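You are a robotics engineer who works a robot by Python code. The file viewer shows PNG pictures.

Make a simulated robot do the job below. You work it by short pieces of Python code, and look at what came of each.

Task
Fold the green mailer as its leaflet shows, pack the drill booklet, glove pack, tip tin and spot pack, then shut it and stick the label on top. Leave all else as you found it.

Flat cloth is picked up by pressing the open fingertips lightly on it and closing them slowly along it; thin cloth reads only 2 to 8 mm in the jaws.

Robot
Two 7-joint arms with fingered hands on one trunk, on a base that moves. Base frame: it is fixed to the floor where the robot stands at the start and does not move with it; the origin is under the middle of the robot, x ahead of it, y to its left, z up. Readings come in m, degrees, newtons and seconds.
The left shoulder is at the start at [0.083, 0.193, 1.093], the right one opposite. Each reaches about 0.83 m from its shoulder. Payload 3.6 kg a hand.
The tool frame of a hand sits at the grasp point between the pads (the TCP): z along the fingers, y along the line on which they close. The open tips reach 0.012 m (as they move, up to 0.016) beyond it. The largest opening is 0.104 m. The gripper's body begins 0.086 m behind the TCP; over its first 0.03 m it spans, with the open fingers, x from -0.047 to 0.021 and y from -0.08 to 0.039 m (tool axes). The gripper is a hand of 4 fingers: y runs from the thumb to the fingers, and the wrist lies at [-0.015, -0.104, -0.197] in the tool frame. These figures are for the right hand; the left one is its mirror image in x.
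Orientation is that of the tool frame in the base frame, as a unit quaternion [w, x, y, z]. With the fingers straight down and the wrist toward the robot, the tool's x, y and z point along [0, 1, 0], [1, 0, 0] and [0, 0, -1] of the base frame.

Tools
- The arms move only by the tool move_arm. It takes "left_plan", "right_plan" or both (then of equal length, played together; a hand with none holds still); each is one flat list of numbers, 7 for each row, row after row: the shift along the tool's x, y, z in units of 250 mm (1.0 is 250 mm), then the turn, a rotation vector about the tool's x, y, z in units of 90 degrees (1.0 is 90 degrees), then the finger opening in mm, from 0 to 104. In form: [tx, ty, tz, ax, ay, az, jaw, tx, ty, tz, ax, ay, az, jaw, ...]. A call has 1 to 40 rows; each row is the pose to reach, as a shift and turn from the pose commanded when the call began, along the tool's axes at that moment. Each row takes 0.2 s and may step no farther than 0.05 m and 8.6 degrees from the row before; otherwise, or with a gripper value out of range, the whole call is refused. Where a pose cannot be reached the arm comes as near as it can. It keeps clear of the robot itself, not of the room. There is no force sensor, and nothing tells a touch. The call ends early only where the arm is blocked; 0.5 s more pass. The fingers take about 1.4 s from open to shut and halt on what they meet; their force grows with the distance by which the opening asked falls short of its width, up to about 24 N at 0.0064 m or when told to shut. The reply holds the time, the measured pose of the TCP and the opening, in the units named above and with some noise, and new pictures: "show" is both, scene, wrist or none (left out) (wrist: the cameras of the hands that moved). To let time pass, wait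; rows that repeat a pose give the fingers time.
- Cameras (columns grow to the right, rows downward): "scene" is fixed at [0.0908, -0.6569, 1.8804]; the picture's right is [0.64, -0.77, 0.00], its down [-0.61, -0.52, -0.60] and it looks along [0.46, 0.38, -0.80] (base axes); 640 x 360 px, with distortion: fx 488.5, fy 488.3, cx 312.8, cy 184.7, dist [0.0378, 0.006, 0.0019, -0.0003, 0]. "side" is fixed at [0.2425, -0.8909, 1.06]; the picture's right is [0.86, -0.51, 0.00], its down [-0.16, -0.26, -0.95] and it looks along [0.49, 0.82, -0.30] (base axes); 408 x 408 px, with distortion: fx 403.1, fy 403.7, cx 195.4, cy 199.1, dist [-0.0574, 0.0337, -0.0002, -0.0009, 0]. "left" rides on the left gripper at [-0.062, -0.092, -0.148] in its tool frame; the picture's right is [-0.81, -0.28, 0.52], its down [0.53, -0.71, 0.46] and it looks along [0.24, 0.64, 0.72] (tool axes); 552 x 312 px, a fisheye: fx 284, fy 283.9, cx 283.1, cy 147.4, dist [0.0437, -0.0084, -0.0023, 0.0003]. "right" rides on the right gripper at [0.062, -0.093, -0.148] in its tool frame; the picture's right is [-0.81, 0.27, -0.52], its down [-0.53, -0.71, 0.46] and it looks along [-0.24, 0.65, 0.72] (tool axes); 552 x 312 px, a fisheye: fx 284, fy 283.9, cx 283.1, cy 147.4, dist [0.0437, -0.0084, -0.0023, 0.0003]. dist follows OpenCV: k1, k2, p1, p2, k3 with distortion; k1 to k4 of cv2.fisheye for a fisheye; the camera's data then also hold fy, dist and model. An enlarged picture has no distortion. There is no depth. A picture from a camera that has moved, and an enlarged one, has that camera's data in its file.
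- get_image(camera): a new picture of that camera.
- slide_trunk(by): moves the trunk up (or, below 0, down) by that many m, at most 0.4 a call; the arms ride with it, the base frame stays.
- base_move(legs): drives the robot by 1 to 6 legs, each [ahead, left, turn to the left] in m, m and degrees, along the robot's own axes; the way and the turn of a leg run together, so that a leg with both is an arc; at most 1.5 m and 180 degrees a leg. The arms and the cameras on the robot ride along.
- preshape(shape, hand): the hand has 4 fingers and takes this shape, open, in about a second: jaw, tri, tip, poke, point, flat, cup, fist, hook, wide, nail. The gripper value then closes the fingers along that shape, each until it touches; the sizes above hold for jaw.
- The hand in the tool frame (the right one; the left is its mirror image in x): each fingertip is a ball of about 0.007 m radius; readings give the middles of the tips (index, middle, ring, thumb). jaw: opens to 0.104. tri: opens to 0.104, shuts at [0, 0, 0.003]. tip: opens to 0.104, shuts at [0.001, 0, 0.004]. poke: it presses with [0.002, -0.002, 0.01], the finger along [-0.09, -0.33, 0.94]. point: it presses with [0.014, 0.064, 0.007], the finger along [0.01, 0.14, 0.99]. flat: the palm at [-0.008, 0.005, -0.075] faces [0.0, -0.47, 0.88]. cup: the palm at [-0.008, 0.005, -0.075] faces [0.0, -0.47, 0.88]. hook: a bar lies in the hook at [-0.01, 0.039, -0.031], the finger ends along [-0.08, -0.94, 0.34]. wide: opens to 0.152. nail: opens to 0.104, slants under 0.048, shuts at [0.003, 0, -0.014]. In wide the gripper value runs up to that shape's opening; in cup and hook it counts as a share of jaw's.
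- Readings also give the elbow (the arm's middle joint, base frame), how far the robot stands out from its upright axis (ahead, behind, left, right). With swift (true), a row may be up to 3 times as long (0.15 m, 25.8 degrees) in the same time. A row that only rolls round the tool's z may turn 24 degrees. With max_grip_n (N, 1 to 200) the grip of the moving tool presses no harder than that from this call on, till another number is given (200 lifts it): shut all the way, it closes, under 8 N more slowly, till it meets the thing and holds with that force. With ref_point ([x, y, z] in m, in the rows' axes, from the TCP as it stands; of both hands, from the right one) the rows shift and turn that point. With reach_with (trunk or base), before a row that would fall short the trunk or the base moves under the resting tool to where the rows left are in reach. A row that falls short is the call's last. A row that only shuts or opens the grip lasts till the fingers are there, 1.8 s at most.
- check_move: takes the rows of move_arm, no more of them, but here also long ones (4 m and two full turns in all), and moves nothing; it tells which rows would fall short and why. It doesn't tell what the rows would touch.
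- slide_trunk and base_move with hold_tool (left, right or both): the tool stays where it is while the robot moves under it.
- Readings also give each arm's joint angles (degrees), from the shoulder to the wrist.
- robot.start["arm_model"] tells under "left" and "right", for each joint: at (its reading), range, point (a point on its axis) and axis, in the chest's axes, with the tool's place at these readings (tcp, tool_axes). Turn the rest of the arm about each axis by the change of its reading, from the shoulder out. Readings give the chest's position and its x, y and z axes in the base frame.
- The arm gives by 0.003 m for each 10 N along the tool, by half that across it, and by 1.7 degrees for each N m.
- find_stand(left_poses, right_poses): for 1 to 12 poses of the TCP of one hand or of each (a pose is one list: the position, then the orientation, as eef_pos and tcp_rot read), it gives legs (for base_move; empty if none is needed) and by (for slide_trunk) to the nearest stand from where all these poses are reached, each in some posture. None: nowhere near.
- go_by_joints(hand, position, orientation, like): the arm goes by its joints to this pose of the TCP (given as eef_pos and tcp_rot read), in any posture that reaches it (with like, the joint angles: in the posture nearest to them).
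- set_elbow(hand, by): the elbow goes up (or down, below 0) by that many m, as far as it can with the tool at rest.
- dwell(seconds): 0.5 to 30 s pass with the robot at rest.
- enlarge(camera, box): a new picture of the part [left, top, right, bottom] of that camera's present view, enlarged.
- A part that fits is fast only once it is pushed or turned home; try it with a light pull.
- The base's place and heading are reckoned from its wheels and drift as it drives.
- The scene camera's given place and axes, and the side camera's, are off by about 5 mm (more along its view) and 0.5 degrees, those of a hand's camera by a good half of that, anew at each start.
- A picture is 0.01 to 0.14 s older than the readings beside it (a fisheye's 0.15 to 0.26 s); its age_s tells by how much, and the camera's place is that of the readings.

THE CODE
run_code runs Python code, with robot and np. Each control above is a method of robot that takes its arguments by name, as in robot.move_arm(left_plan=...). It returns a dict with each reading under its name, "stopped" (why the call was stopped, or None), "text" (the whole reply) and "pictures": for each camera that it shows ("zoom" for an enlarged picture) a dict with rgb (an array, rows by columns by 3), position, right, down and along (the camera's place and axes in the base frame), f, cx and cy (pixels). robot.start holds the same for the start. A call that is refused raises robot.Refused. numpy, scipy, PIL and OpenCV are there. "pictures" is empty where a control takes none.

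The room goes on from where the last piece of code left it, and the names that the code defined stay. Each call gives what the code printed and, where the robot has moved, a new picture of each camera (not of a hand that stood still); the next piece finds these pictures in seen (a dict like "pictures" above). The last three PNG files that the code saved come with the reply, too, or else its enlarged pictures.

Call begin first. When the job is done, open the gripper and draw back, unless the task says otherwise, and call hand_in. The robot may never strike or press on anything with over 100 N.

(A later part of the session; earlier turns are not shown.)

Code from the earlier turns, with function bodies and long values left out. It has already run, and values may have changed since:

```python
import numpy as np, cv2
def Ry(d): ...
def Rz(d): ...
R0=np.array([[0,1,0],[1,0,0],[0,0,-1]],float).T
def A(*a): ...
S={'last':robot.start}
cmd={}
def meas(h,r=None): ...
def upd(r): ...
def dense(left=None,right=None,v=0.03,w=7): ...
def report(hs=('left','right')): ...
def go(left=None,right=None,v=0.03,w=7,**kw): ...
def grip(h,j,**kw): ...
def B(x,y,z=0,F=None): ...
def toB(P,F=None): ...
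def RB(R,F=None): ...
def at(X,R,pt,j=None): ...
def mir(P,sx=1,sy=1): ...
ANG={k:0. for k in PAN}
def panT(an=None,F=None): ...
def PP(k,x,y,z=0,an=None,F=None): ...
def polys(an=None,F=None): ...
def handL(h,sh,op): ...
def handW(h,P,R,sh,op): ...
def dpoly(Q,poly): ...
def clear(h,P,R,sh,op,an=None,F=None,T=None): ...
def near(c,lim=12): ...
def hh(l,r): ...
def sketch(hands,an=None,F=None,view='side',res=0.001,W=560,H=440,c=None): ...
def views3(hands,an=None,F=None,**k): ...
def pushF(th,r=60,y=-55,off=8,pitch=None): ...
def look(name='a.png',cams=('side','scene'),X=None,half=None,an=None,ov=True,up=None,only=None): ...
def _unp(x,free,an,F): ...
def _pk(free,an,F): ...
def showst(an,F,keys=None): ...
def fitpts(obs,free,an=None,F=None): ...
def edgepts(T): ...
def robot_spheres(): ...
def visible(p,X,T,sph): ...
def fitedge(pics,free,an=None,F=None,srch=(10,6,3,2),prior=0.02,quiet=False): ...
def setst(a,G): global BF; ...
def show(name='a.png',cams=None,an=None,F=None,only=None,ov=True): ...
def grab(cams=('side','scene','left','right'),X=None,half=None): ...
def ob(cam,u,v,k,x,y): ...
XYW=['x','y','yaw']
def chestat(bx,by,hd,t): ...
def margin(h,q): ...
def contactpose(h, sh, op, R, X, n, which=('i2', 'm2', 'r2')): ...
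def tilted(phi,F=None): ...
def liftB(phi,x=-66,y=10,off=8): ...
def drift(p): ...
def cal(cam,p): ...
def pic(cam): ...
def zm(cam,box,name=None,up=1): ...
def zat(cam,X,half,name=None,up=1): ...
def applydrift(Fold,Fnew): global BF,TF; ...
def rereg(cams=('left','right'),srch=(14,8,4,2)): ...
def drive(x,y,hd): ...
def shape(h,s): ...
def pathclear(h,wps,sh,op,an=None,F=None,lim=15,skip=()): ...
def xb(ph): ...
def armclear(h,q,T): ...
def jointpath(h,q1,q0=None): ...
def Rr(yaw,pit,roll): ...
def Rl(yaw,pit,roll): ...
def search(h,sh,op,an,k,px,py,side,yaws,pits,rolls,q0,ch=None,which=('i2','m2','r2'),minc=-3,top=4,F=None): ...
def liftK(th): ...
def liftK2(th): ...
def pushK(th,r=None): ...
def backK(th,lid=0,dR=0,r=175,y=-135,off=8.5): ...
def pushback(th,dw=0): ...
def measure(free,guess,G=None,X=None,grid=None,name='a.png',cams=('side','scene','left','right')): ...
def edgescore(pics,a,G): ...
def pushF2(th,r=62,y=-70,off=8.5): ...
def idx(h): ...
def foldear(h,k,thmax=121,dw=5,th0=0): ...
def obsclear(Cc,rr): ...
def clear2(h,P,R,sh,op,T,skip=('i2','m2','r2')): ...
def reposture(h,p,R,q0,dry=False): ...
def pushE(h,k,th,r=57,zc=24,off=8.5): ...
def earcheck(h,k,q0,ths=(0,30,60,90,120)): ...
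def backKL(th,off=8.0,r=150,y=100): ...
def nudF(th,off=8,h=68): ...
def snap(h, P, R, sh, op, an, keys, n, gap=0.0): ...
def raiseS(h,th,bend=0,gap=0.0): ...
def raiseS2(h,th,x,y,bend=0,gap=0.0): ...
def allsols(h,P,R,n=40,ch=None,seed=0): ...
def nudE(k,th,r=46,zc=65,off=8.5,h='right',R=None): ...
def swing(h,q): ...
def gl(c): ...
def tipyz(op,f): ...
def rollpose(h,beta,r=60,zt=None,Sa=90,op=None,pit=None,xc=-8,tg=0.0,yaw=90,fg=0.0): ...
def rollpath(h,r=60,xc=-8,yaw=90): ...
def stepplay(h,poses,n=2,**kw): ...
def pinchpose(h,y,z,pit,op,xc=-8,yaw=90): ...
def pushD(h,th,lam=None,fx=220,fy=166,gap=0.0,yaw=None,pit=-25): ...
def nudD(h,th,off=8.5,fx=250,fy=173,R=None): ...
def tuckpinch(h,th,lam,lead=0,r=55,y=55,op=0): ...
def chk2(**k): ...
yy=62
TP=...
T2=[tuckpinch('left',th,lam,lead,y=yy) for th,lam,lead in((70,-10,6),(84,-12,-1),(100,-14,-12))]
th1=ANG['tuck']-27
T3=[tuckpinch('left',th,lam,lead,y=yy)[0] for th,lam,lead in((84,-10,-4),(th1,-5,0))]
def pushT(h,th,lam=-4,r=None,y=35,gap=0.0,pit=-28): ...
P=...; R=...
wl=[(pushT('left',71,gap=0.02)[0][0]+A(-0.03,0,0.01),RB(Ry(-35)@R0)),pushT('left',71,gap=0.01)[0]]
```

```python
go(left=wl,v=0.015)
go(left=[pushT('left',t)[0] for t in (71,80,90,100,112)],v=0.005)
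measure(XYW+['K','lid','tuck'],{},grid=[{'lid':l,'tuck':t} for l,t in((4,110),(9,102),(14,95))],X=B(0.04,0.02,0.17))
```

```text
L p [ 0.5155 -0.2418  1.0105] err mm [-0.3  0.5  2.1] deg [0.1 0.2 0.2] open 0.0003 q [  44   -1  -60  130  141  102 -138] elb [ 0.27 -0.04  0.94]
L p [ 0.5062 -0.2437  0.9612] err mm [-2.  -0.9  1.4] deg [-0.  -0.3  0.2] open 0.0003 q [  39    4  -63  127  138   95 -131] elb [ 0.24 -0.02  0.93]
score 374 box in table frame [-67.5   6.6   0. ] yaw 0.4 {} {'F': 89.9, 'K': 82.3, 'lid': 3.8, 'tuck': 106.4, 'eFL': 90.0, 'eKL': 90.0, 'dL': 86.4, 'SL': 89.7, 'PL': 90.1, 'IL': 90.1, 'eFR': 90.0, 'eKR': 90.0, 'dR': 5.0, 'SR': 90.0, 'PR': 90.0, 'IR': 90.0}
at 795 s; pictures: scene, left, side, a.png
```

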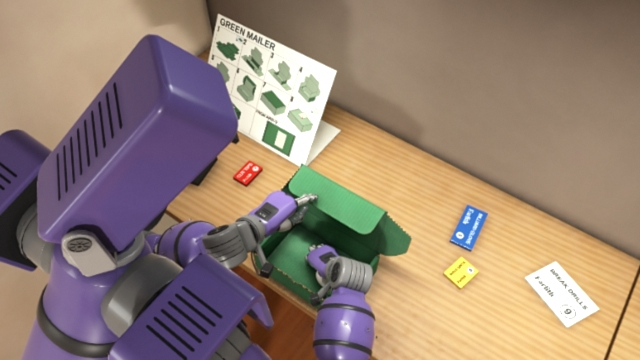

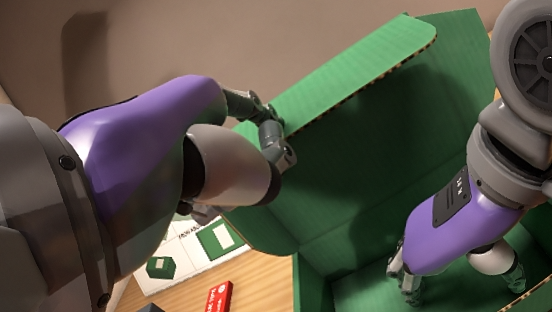

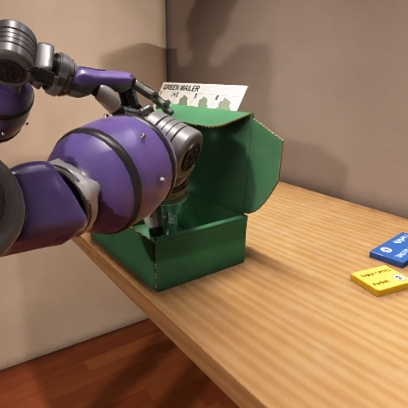

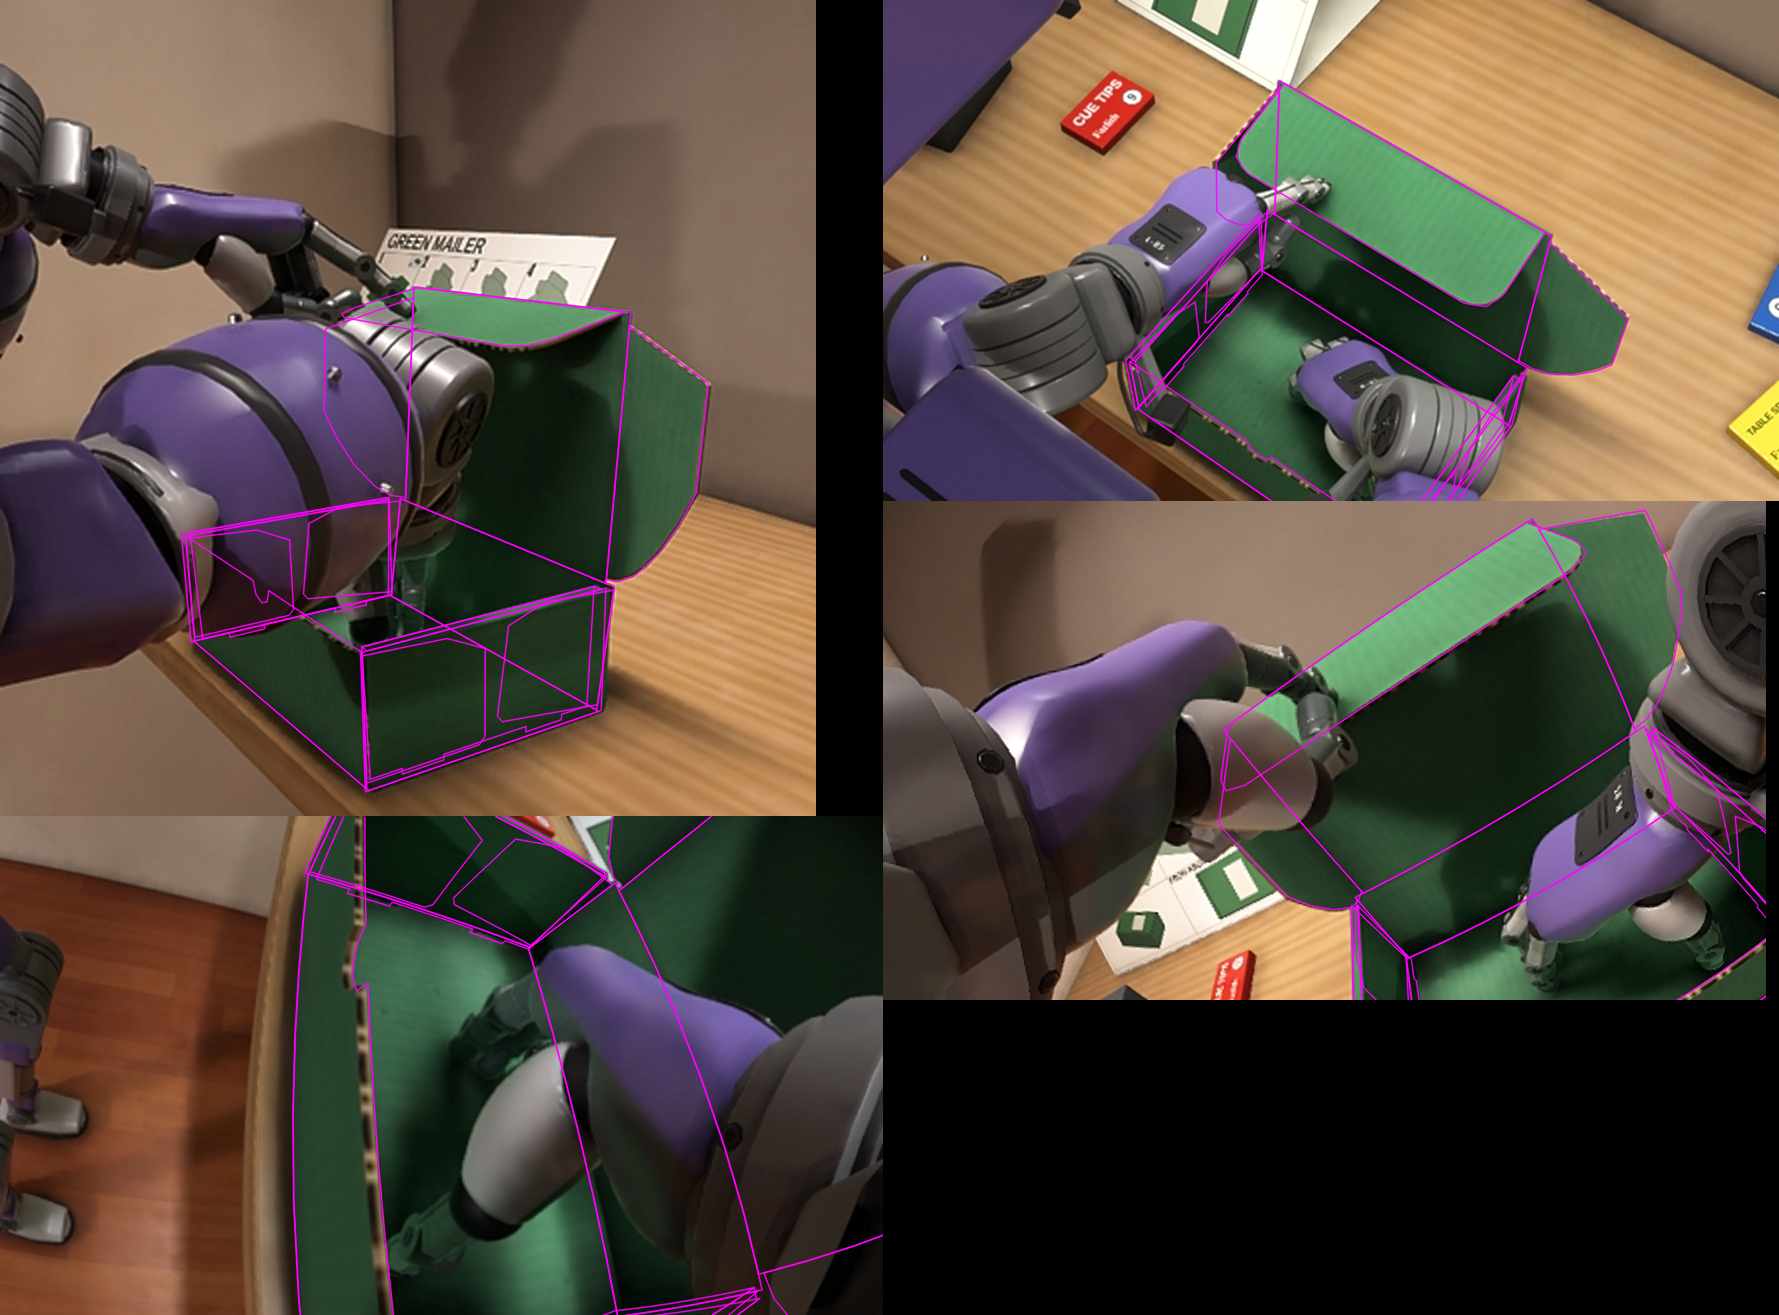

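```python
go(left=[pushT('left',t)[0] for t in (100,88,76)]+[pushT('left',72,gap=0.012)[0]],v=0.012)
P,R=cmd['left']; go(left=[(P+A(-0.05,0.02,0.005),R)],v=0.02)
measure(XYW+['K','lid','tuck','dL'],{},grid=[{'tuck':t} for t in (74,82,90)],X=B(0.04,0.02,0.17))
```

```text
L p [ 0.5168 -0.2422  1.0113] err mm [0.6 0.7 1.7] deg [0.1 0.2 0.1] open 0.096 q [  44   -2  -60  130  141  102 -138] elb [ 0.27 -0.04  0.94]
L p [ 0.4656 -0.222   1.0178] err mm [-0.6  0.9  3.2] deg [0.1 0.1 0.2] open 0.096 q [  41    1  -65  140  136  109 -140] elb [ 0.25 -0.03  0.93]
score 424 box in table frame [-67.7   6.8   0. ] yaw 0.4 {} {'F': 89.9, 'K': 82.3, 'lid': 4.3, 'tuck': 76.9, 'eFL': 90.0, 'eKL': 90.0, 'dL': 88.4, 'SL': 89.7, 'PL': 90.1, 'IL': 90.1, 'eFR': 90.0, 'eKR': 90.0, 'dR': 5.0, 'SR': 90.0, 'PR': 90.0, 'IR': 90.0}
at 798 s; pictures: scene, left, side, a.png
```

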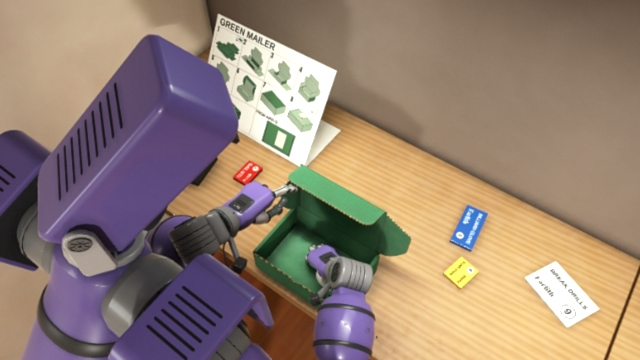

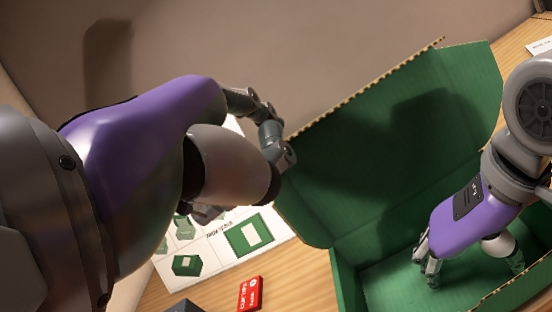

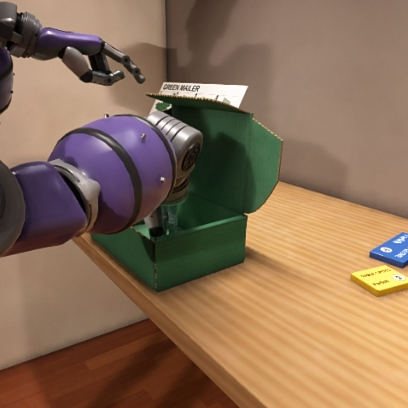

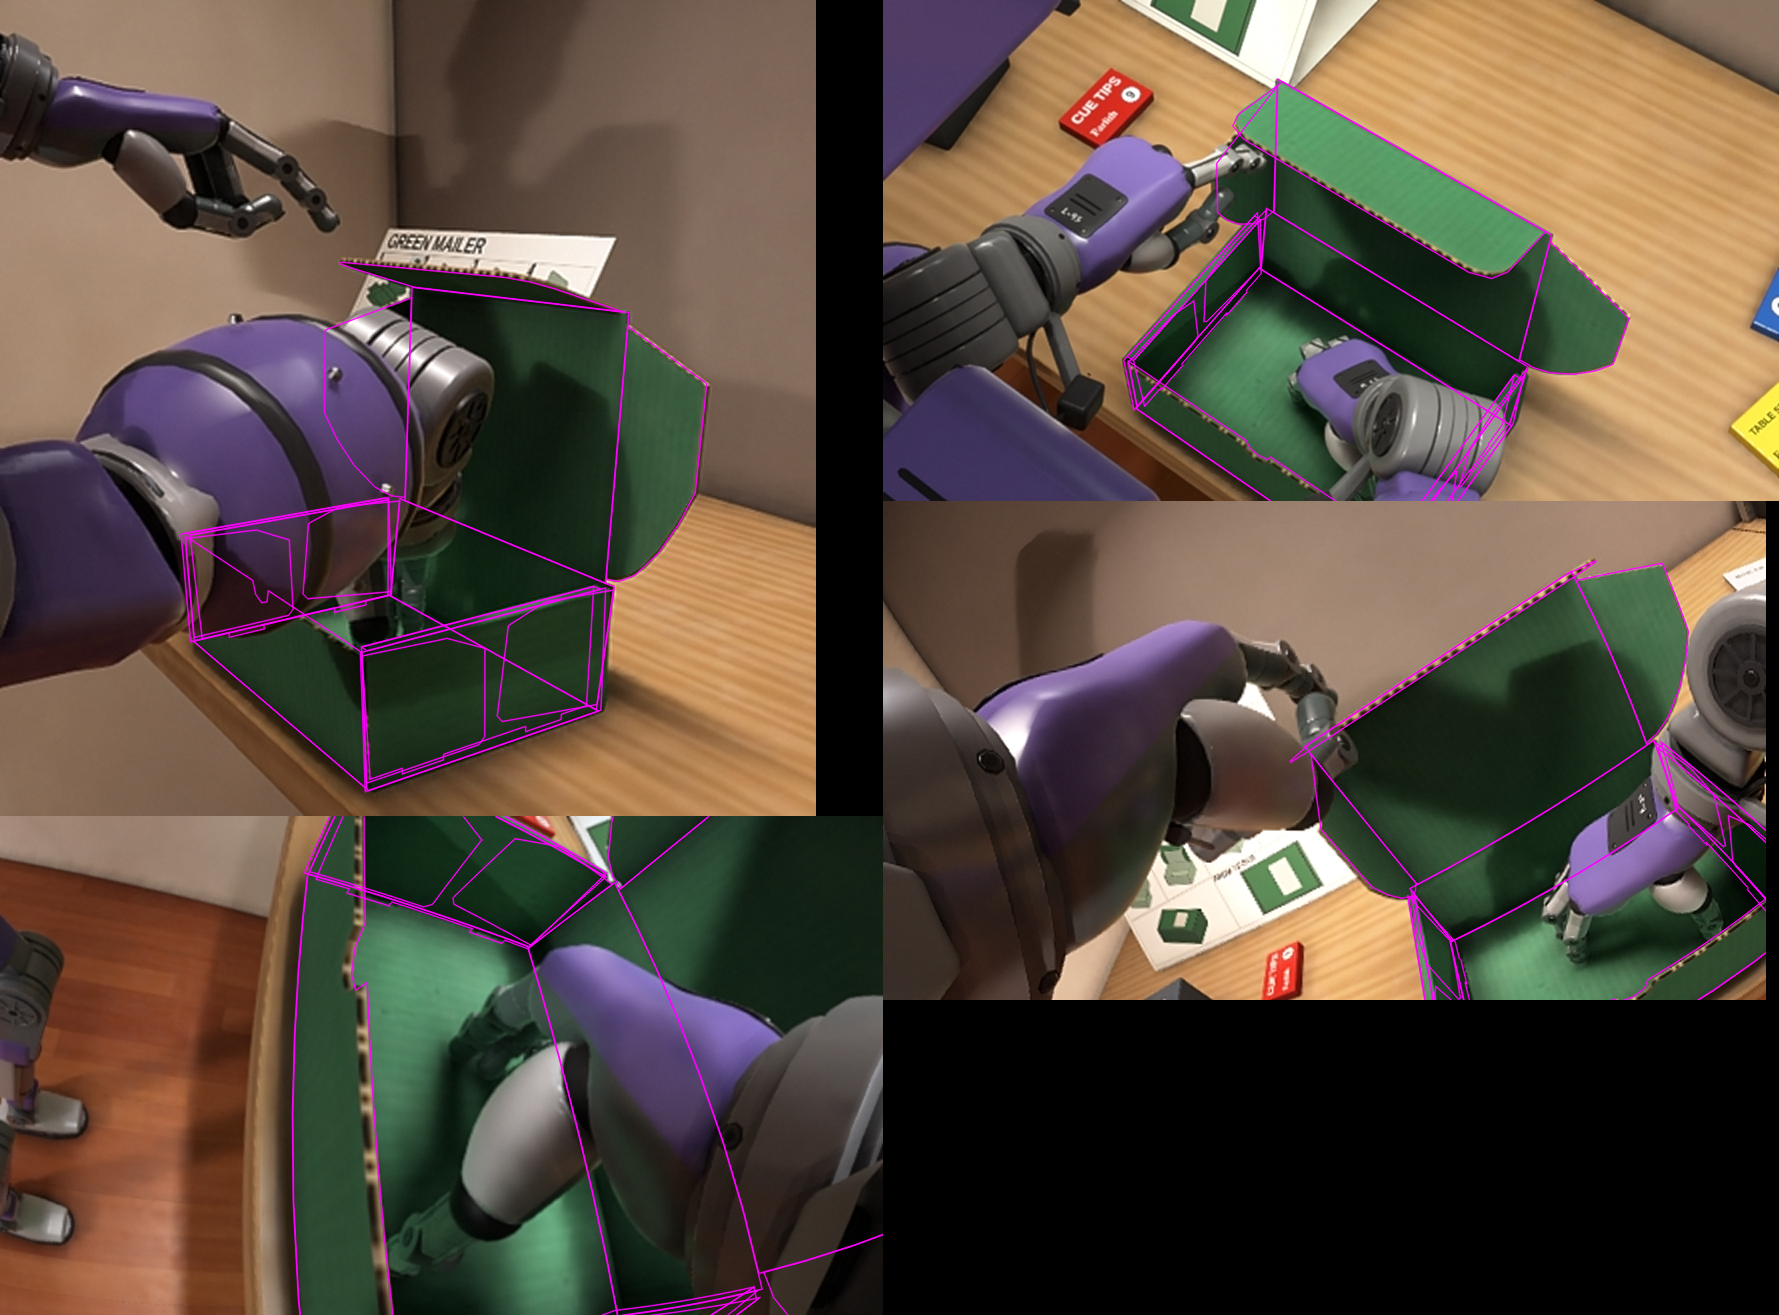

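```python
lam=ANG['K']+ANG['lid']-89
pa=pushD('left',88,lam,gap=0.014,yaw=60,pit=-30)[0]
wl=[(B(-0.03,0.15,0.24),RB(Rz(-20)@Ry(-32)@R0)),(B(-0.01,0.21,0.17),RB(Rz(-50)@Ry(-30)@R0)),pa]
pathclear('left',wl,'point',0); print(chk2(left=wl))
go(left=wl,v=0.025)
go(left=[pushD('left',t,lam,yaw=60,pit=-30)[0] for t in (88,94.5)],v=0.003)
go(left=[pushD('left',90,lam,gap=0.025,yaw=60,pit=-30)[0]],v=0.01)
measure(XYW+['K','lid','tuck','dL'],{'dL':94},X=B(0.04,0.02,0.14))
```

```text
left min clearance (14.3, 'dL', 'i2') at 17 of 18
left hand would fall short: row 1, 2, 3, 4, 5, 6, 7 (row 1: joint 4 at its end (1 is at the shoulder); short by 0.023 m and 6.0 degrees; another posture of the arm reaches the last pose; with reach_with the robot looks for a place /7
left hand would fall short: row 1, 2, 3, 4, 5, 6, 7, 8, 9, 10, 11, 12 (row 1: joint 4 at its end (1 is at the shoulder); short by 0.003 m and 1.0 degrees; another posture of the arm reaches the last pose; with reach_with the robot looks for a place from which the rows are in reach)
left fingertips at the last pose, as now bent (base frame): [[0.553, -0.149, 0.905], [0.522, -0.063, 0.921], [0.532, -0.05, 0.923], [0.527, -0.118, 0.913]]
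Traceback (most recent call last):
  File "code133", line 5, in <module>
    go(left=wl,v=0.025)
    ~~^^^^^^^^^^^^^^^^^
  File "code13", line 8, in play
    print(r['text']); raise Stop('reach')
                      ^^^^^^^^^^^^^^^^^^^
Stop: reach
at 798 s; pictures: scene, side
```

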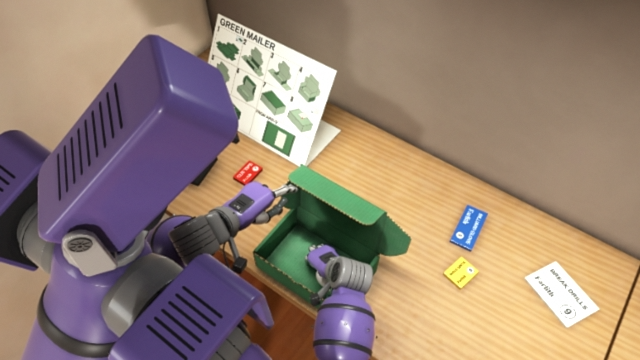

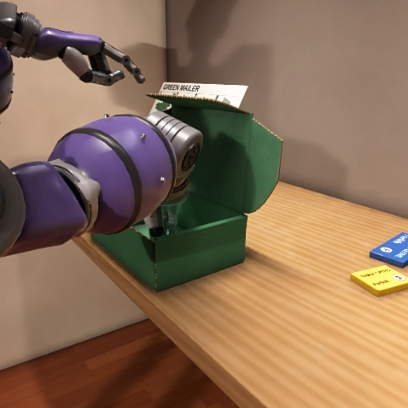

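```python
cands=[[(B(0.0,0.09,0.265),RB(Rz(-10)@Ry(-30)@R0)),(B(0.03,0.20,0.25),RB(Rz(-35)@Ry(-30)@R0)),(B(0.02,0.21,0.16),RB(Rz(-55)@Ry(-30)@R0)),pa],
[(B(-0.04,0.06,0.20),RB(Rz(-10)@Ry(-35)@R0)),(B(-0.045,0.13,0.14),RB(Rz(-30)@Ry(-35)@R0)),(B(-0.02,0.20,0.125),RB(Rz(-50)@Ry(-32)@R0)),pa],
[(B(0.01,0.09,0.27),RB(Rz(-20)@Ry(-30)@R0)),(B(0.05,0.20,0.26),RB(Rz(-55)@Ry(-30)@R0)),(B(0.04,0.22,0.16),RB(Rz(-65)@Ry(-30)@R0)),pa]]
for c in cands: pathclear('left',c,'point',0); print(chk2(left=c), min(hh((p,R,'point',0),(*cmd['right'],'jaw',90))[0] for p,R,j in dense(left=c)['left']))
```

```text
left min clearance (14.3, 'dL', 'i2') at 22 of 23
left hand would fall short: row 2, 3, 4, 5, 6 (row 2: joint 4, 5 at its end (1 is at the shoulder); short by 0.035 m and 7.0 degrees; another posture of the arm reaches the last pose; with reach_with the robot looks for a place fr /6 143
left min clearance (14.3, 'dL', 'i2') at 20 of 21
every row is in reach /6 110
left min clearance (14.3, 'dL', 'i2') at 23 of 24
left hand would fall short: row 2, 3, 4, 5, 6, 7, 8 (row 2: joint 4, 5, 7 at its end (1 is at the shoulder); short by 0.004 m and 1.0 degrees; another posture of the arm reaches the last pose; with reach_with the robot looks for a /8 143
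at 798 s; pictures: scene, side
```

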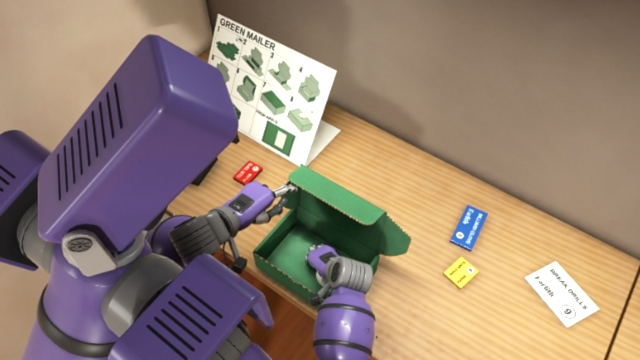

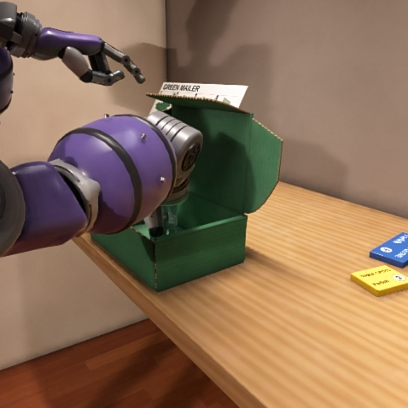

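```python
go(left=cands[1],v=0.025); print(armclear('left',S['last']['left_joint angles'],panT()))
go(left=[pushD('left',t,lam,yaw=60,pit=-30)[0] for t in (88,94.5)],v=0.003)
go(left=[pushD('left',90,lam,gap=0.025,yaw=60,pit=-30)[0]],v=0.01)
measure(XYW+['K','lid','tuck','dL'],{'dL':94},X=B(0.04,0.02,0.14))
```

```text
L p [ 0.5334 -0.0979  0.8739] err mm [-1.4 -1.3  1.5] deg [ 0.3 -0.   0.3] open 0.096 q [  78   62  -92  111  164   -3 -105] elb [0.26 0.25 1.12]
(187, 'table')
L p [ 0.5338 -0.1179  0.8734] err mm [-1.1 -1.5  0.9] deg [ 0.2 -0.2  0.3] open 0.096 q [  78   60  -94  112  164    0 -104] elb [0.27 0.24 1.12]
L p [ 0.5296 -0.0876  0.8745] err mm [-3.6 -0.1  2. ] deg [ 0.2 -0.1  0.2] open 0.096 q [  76   64  -90  111  162   -5 -104] elb [0.25 0.26 1.12]
score 479 box in table frame [-68.1   7.2   0. ] yaw 0.5 {} {'F': 89.9, 'K': 81.5, 'lid': 5.3, 'tuck': 76.8, 'eFL': 90.0, 'eKL': 90.0, 'dL': 96.8, 'SL': 89.7, 'PL': 90.1, 'IL': 90.1, 'eFR': 90.0, 'eKR': 90.0, 'dR': 5.0, 'SR': 90.0, 'PR': 90.0, 'IR': 90.0}
at 805 s; pictures: scene, left, side, a.png
```

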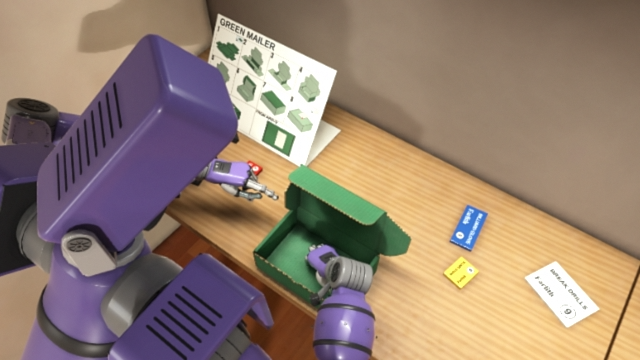

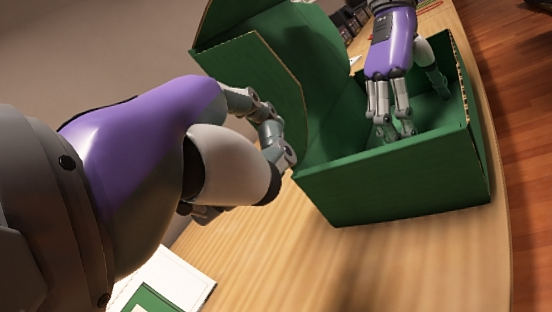

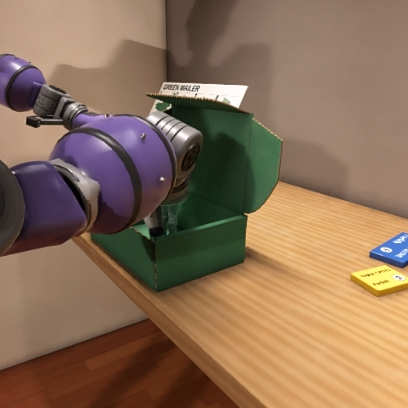

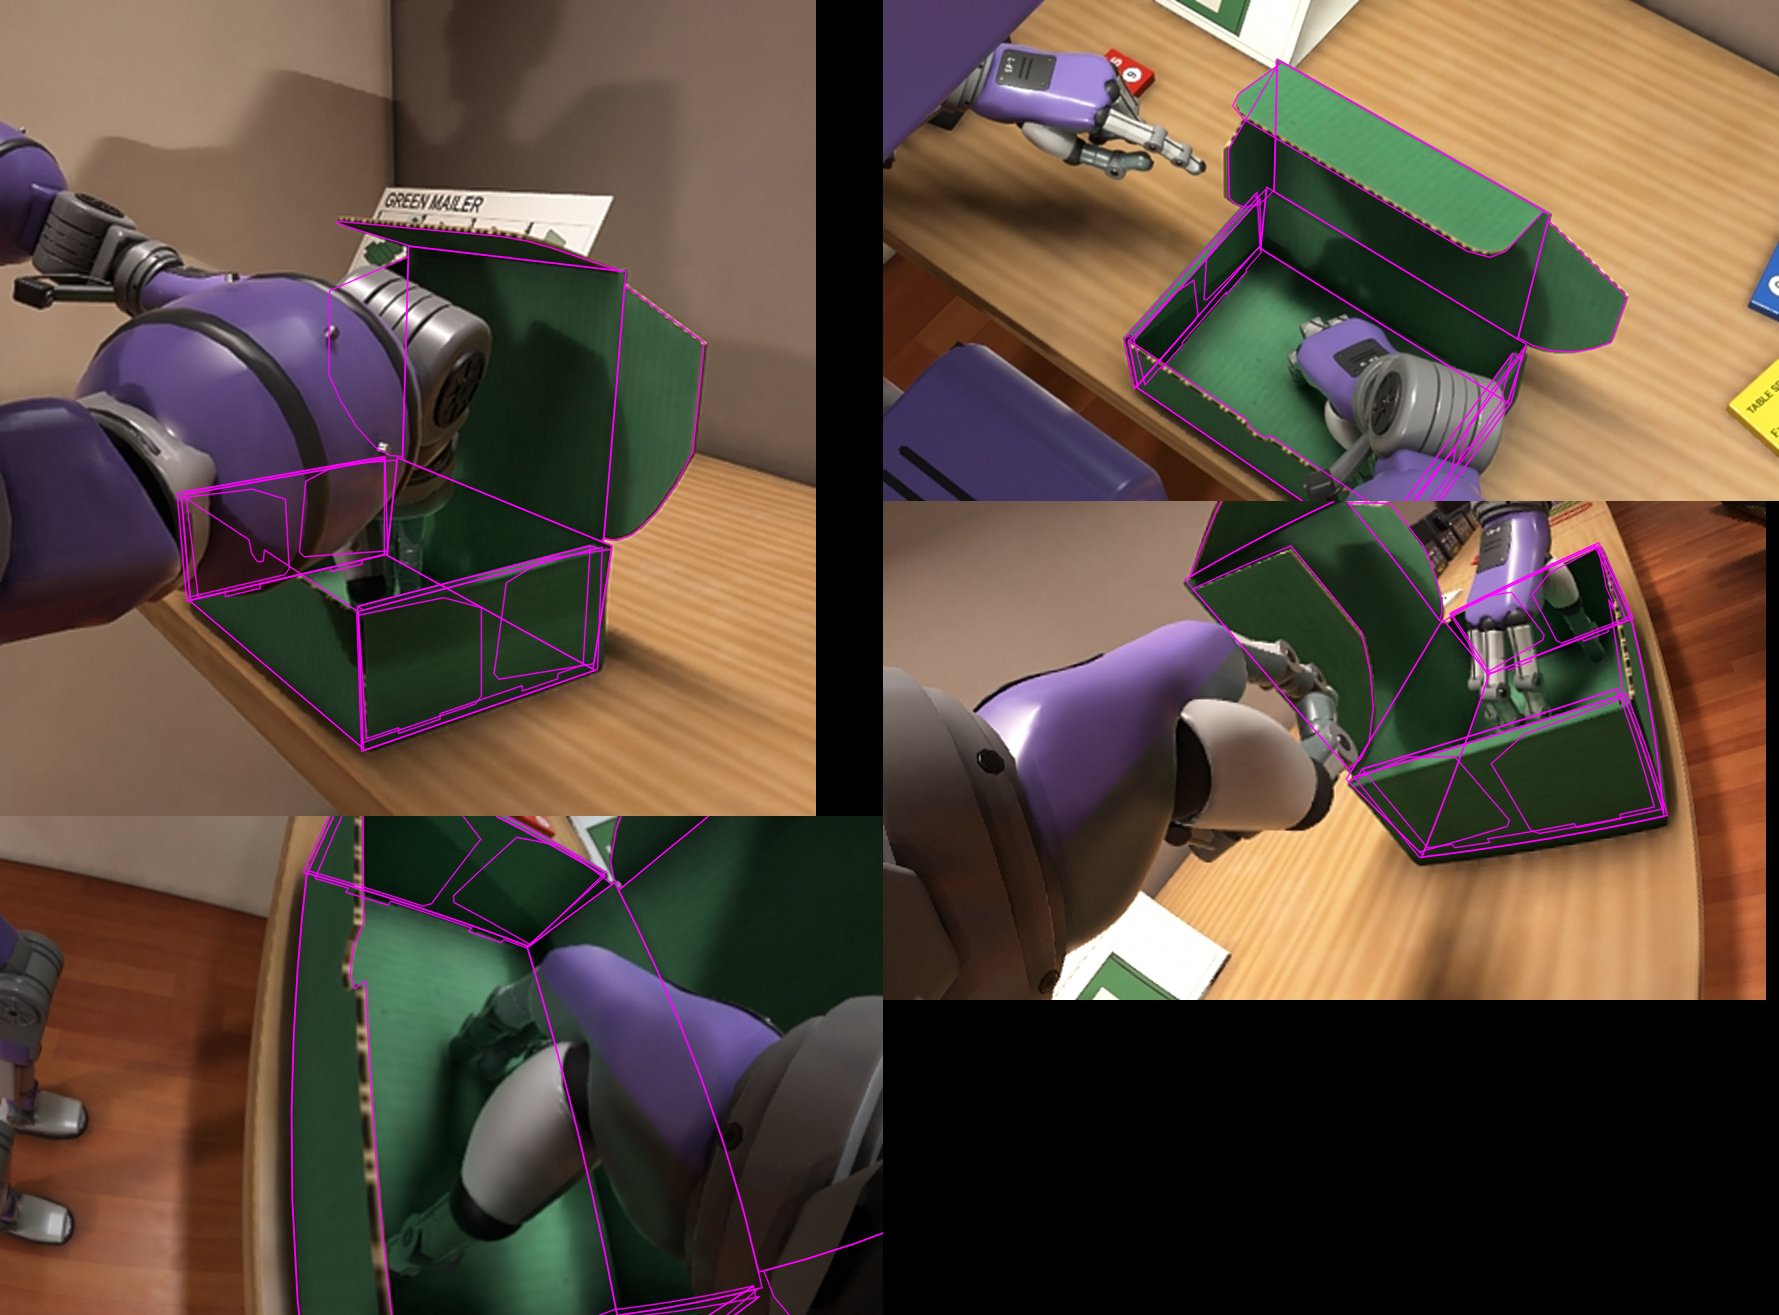

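```python
p,R=cmd['right']
wr=[(p+A(0,0,0.03),R),(B(-0.035,-0.03,0.125),R),(B(-0.07,-0.16,0.135),R)]; pathclear('right',wr[1:],'jaw',90,skip=('t2','m2','i2','r2'))
go(right=wr,v=0.02)
wl=[(B(-0.10,0.20,0.13),RB(Rz(-52)@Ry(-15)@R0))]; pathclear('left',wl,'point',0); go(left=wl); shape('left','jaw'); shape('right','point')
def drivecheck(x,y,hd):
    bx,by,bh=S['last']['robot x, y, heading']; T=panT(); best=(1e9,)
    for t in np.linspace(0,1,15):
        Rr_=Rz((hd-bh)*t); o=A(bx,by,0); o2=o+t*A(x-bx,y-by,0)
        for h in('left','right'):
            P,R=meas(h); best=min(best,clear2(h,Rr_@(P-o)+o2,Rr_@R,S['last'][h+'_shape'],S['last'][h+'_opening']*1000,T,())+(h,))
    print('drive clearance',best); return best[0]
if drivecheck(0.095,-0.385,3.9)>20:
    drive(0.095,-0.385,3.9); report(); rereg(srch=(8,4,2)); measure(XYW+['F','K','lid','tuck','dL','dR'],{})
```

```text
right min clearance (19.1, 'base', 'm1') at 0 of 18
R p [ 0.4629 -0.4572  0.8991] err mm [ 0.5 -1.2  3.1] deg [ 0.1 -0.   0.1] open 0.0916 q [ 11  52  10 123 -99  78 138] elb [ 0.17 -0.65  1.03]
left min clearance (31.2, 'dL', 'i2') at 0 of 9
L p [ 0.4059 -0.0986  0.8934] err mm [1.  0.8 2.4] deg [ 0.  -0.2  0.1] open 0.096 q [ 119   64 -145  143  164   33  -94] elb [0.28 0.26 1.21]
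drive clearance (48.5, 'PR', 'i2', 'right')
None [0.097, -0.3868, 3.8]
L p [ 0.409  -0.2712  0.8944] err mm [0. 0. 0.] deg [0. 0. 0.] open 0.0972 q [ 119   64 -145  143  164   33  -94] elb [0.28 0.09 1.21]
R p [ 0.4661 -0.6284  0.8969] err mm [0. 0. 0.] deg [0. 0. 0.] open 0.0959 q [ 11  53  10 123 -99  77 138] elb [ 0.17 -0.83  1.04]
n [0, 142] med res mm 0.63 weak: []
box in table frame [-68.3   5.5   0. ] yaw 0.7 {} {'F': 89.9, 'K': 81.5, 'lid': 5.3, 'tuck': 76.8, 'eFL': 90.0, 'eKL': 90.0, 'dL': 96.8, 'SL': 89.7, 'PL': 90.1, 'IL': 90.1, 'eFR': 90.0, 'eKR': 90.0, 'dR': 5.0, 'SR': 90.0, 'PR': 90.0, 'IR': 90.0}
n [184, 175] med res mm 0.50 weak: []
box in table frame [-68.    9.5   0. ] yaw 0.9 {} {'F': 89.9, 'K': 81.5, 'lid': 5.3, 'tuck': 76.8, 'eFL': 90.0, 'eKL': 90.0, 'dL': 96.8, 'SL': 89.7, 'PL': 90.1, 'IL': 90.1, 'eFR': 90.0, 'eKR': 90.0, 'dR': 5.0, 'SR': 90.0, 'PR': 90.0, 'IR': 90.0}
drift step [0.1 4.  0. ] 0.18
score 311 box in table frame [-68.2   5.4   0. ] yaw 0.9 {} {'F': 87.1, 'K': 82.3, 'lid': 4.1, 'tuck': 77.8, 'eFL': 90.0, 'eKL': 90.0, 'dL': 96.3, 'SL': 89.7, 'PL': 90.1, 'IL': 90.1, 'eFR': 90.0, 'eKR': 90.0, 'dR': 4.4, 'SR': 90.0, 'PR': 90.0, 'IR': 90.0}
at 819 s; pictures: scene, right, left, side, a.png
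```

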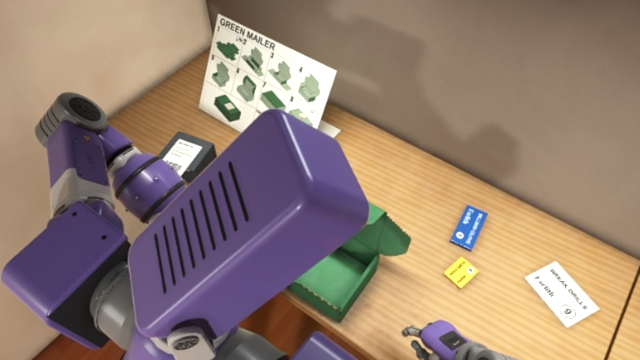

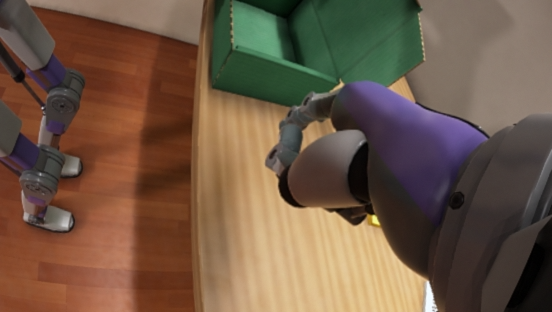

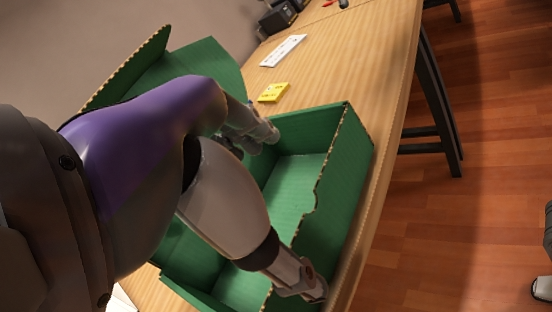

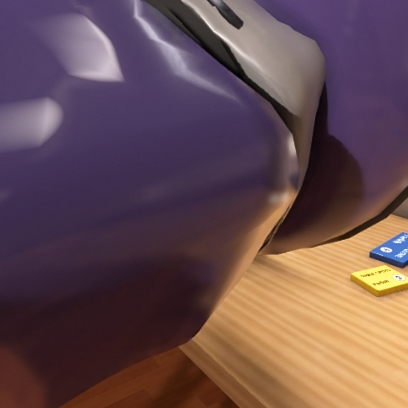

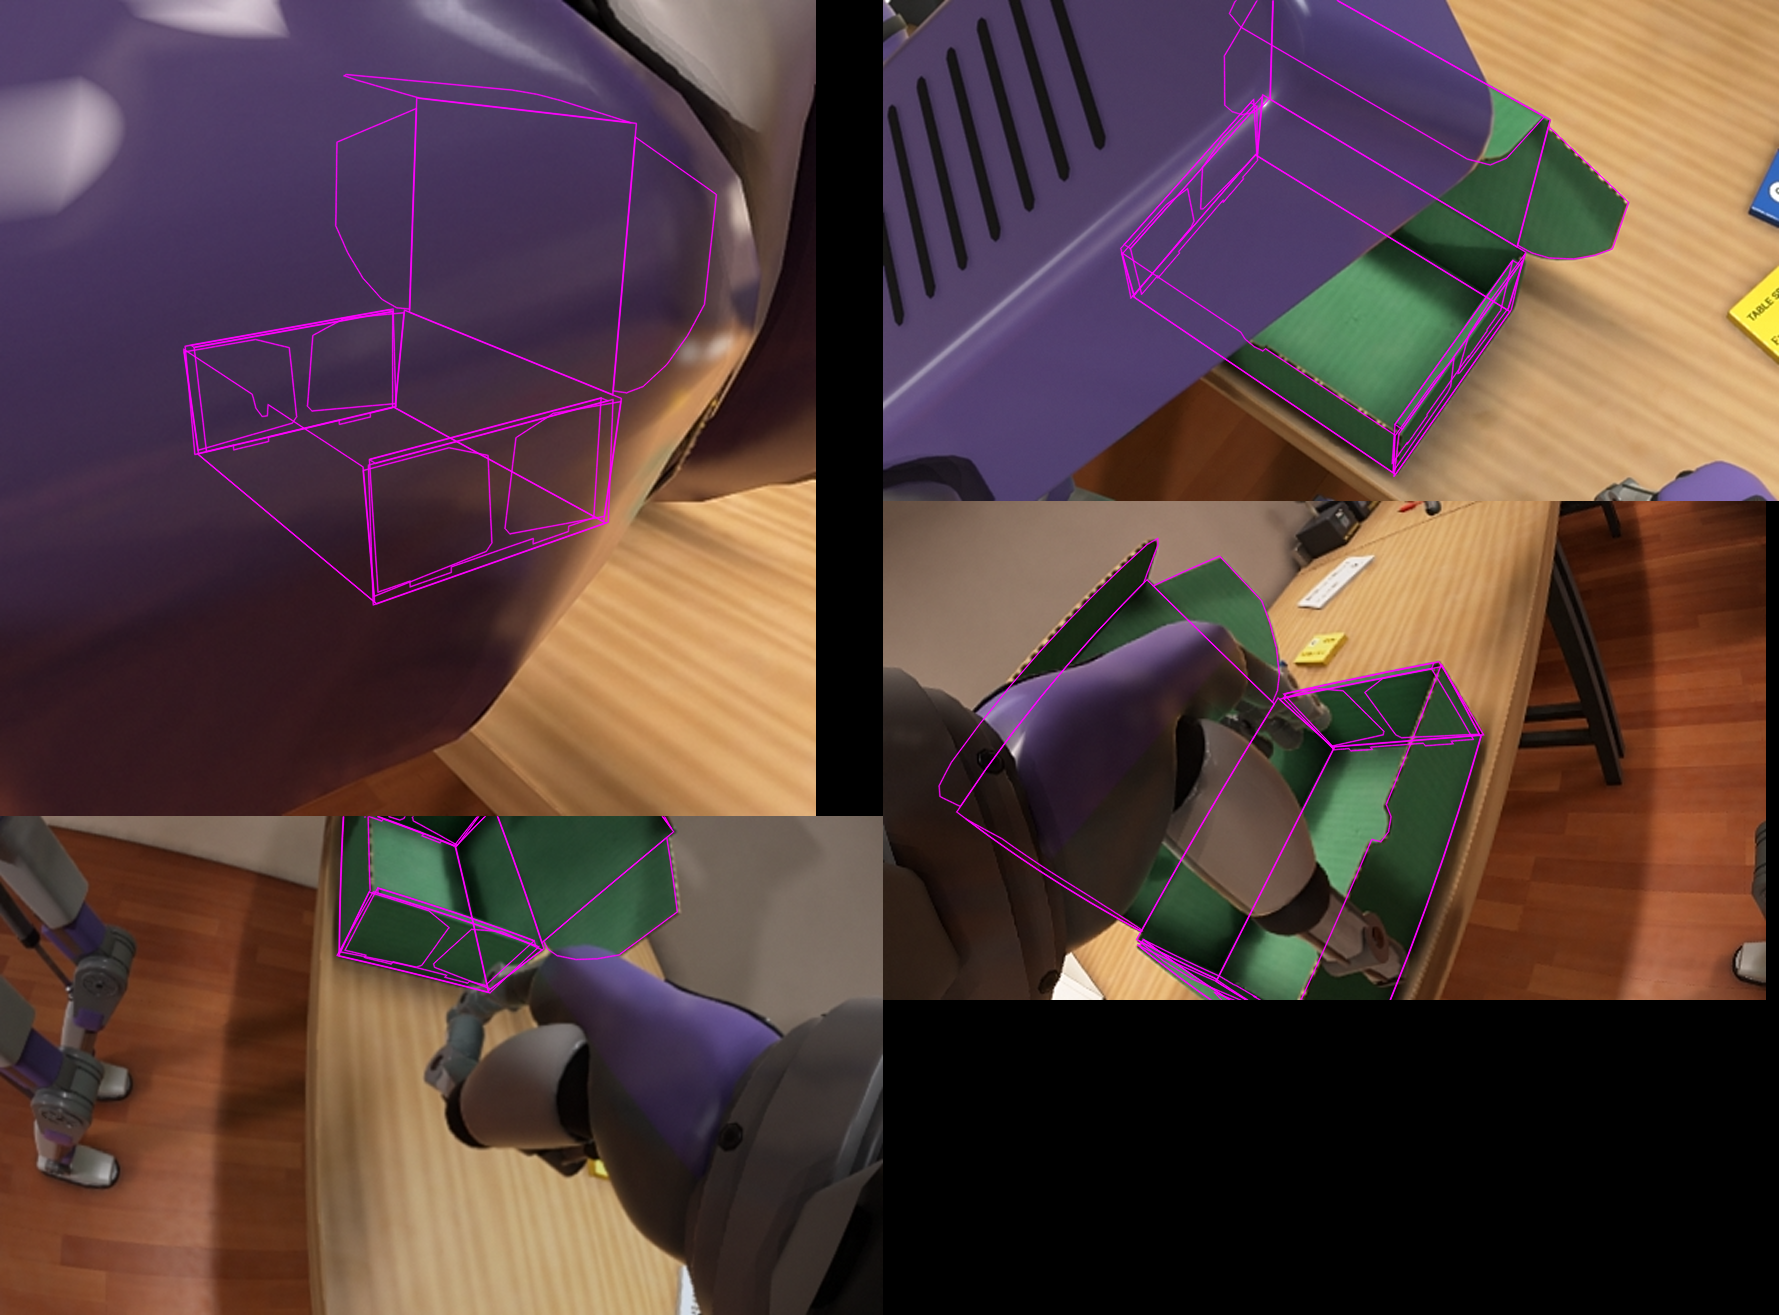

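```python
ANG['F']=89.5
RLh=RB(Rz(-44)@R0); PLh=B(-0.014,0.005,0.013)
wl=[(B(-0.035,0.005,0.125),RLh),(B(-0.014,0.005,0.11),RLh),(PLh+A(0,0,0.02),RLh)]
pathclear('left',wl,'jaw',104); print(chk2(left=wl))
for th in (5,30,45,90,122):
    (P,R,_),an=pushD('right',th); print(th,near(clear('right',P,R,'point',0,an),15),'|',near(clear('left',PLh,RLh,'jaw',104,an),30),hh((PLh,RLh,'jaw',104),(P,R,'point',0)))
(Pd,Rd,_),an=pushD('right',4.5,ANG['K']+ANG['lid']-89,gap=0.012)
wr=[(B(0.0,-0.31,0.135),RB(Rz(85)@Ry(-20)@R0)),(Pd+RB(np.eye(3))@A(0,-0.05,0),Rd),(Pd,Rd)]
pathclear('right',wr,'point',0); print(chk2(right=wr+[pushD('right',t)[0] for t in (15,30,45,60,75,90,105,122)]))
```

```text
left min clearance (16.3, 'F', 't2') at 13 of 14
left hand would fall short: row 1, 2, 3, 4, 5 (row 1: joint 3, 4, 5 at its end (1 is at the shoulder); short by 0.032 m and 7.0 degrees; another posture of the arm reaches the last pose; with reach_with the robot looks for a place /5
5 dR:-0(i2) | base:-0(m2) F:16(t2) K:25(r2) table:2(m2) (155, 'm0', 'i2')
30 dR:0(i2) | base:-0(m2) F:16(t2) K:25(r2) tuck:26(wrist) dL:29(wrist) table:2(m2) (142, 'm0', 'i2')
45 dR:-0(i2) | base:-0(m2) F:16(t2) K:25(r2) tuck:29(wrist) table:2(m2) (133, 'i0', 'i2')
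90 dR:0(i2) | base:-0(m2) F:16(t2) K:25(r2) table:2(m2) (101, 'palm', 'i2')
122 dR:0(i2) | base:-0(m2) F:16(t2) K:25(r2) table:2(m2) (81, 'palm', 'i2')
right min clearance (11.9, 'dR', 'i2') at 19 of 20
right hand would fall short: row 6, 7 (row 6: the arm is stretched; short by 0.022 m and 2.0 degrees; another posture of the arm reaches the last pose; with reach_with the robot looks for a place from which the rows are in reach) /15
at 822 s; pictures: scene, side
```

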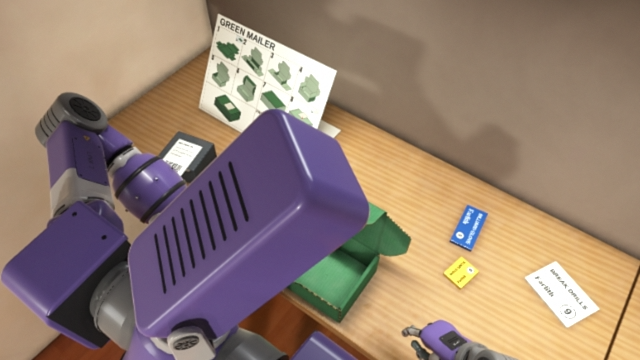

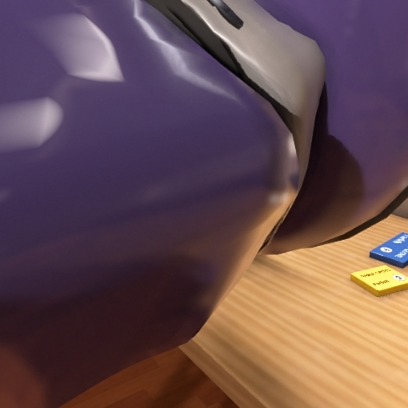

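```python
Pw=B(-0.12,0.05,0.15); Rw=RB(Rz(-44)@Ry(-10)@R0)
for q in allsols('left',Pw,Rw,30): print(np.round(q),int(margin('left',q)),swing('left',q))
for y0,pit in((100,-25),(94,-25),(94,-15),(90,-15)):
    (Pd,Rd,_),an=pushD('right',4.5,ANG['K']+ANG['lid']-89,gap=0.008,yaw=y0,pit=pit)
    wr=[(B(0.0,-0.31,0.135),RB(Rz(85)@Ry(-20)@R0)),(Pd+RB(np.eye(3))@A(0,-0.03,0),Rd),(Pd,Rd)]
    print(y0,pit,np.round(toB(Pd+Rd@idx('right'))*1000),chk2(right=wr))
```

```text
100 -25 [ 107. -167.  139.] right hand would fall short: row 6, 7 (row 6: the arm is stretched; short by 0.017 m and 2.0 degrees; the last pose is in reach with the trunk moved by -0.1 m; with reach_with the robot looks for a place from which the rows are in /7
94 -25 [ 107. -167.  139.] every row is in reach /7
94 -15 [ 107. -167.  139.] every row is in reach /7
90 -15 [ 107. -167.  139.] every row is in reach /7
at 824 s; pictures: scene, side
```

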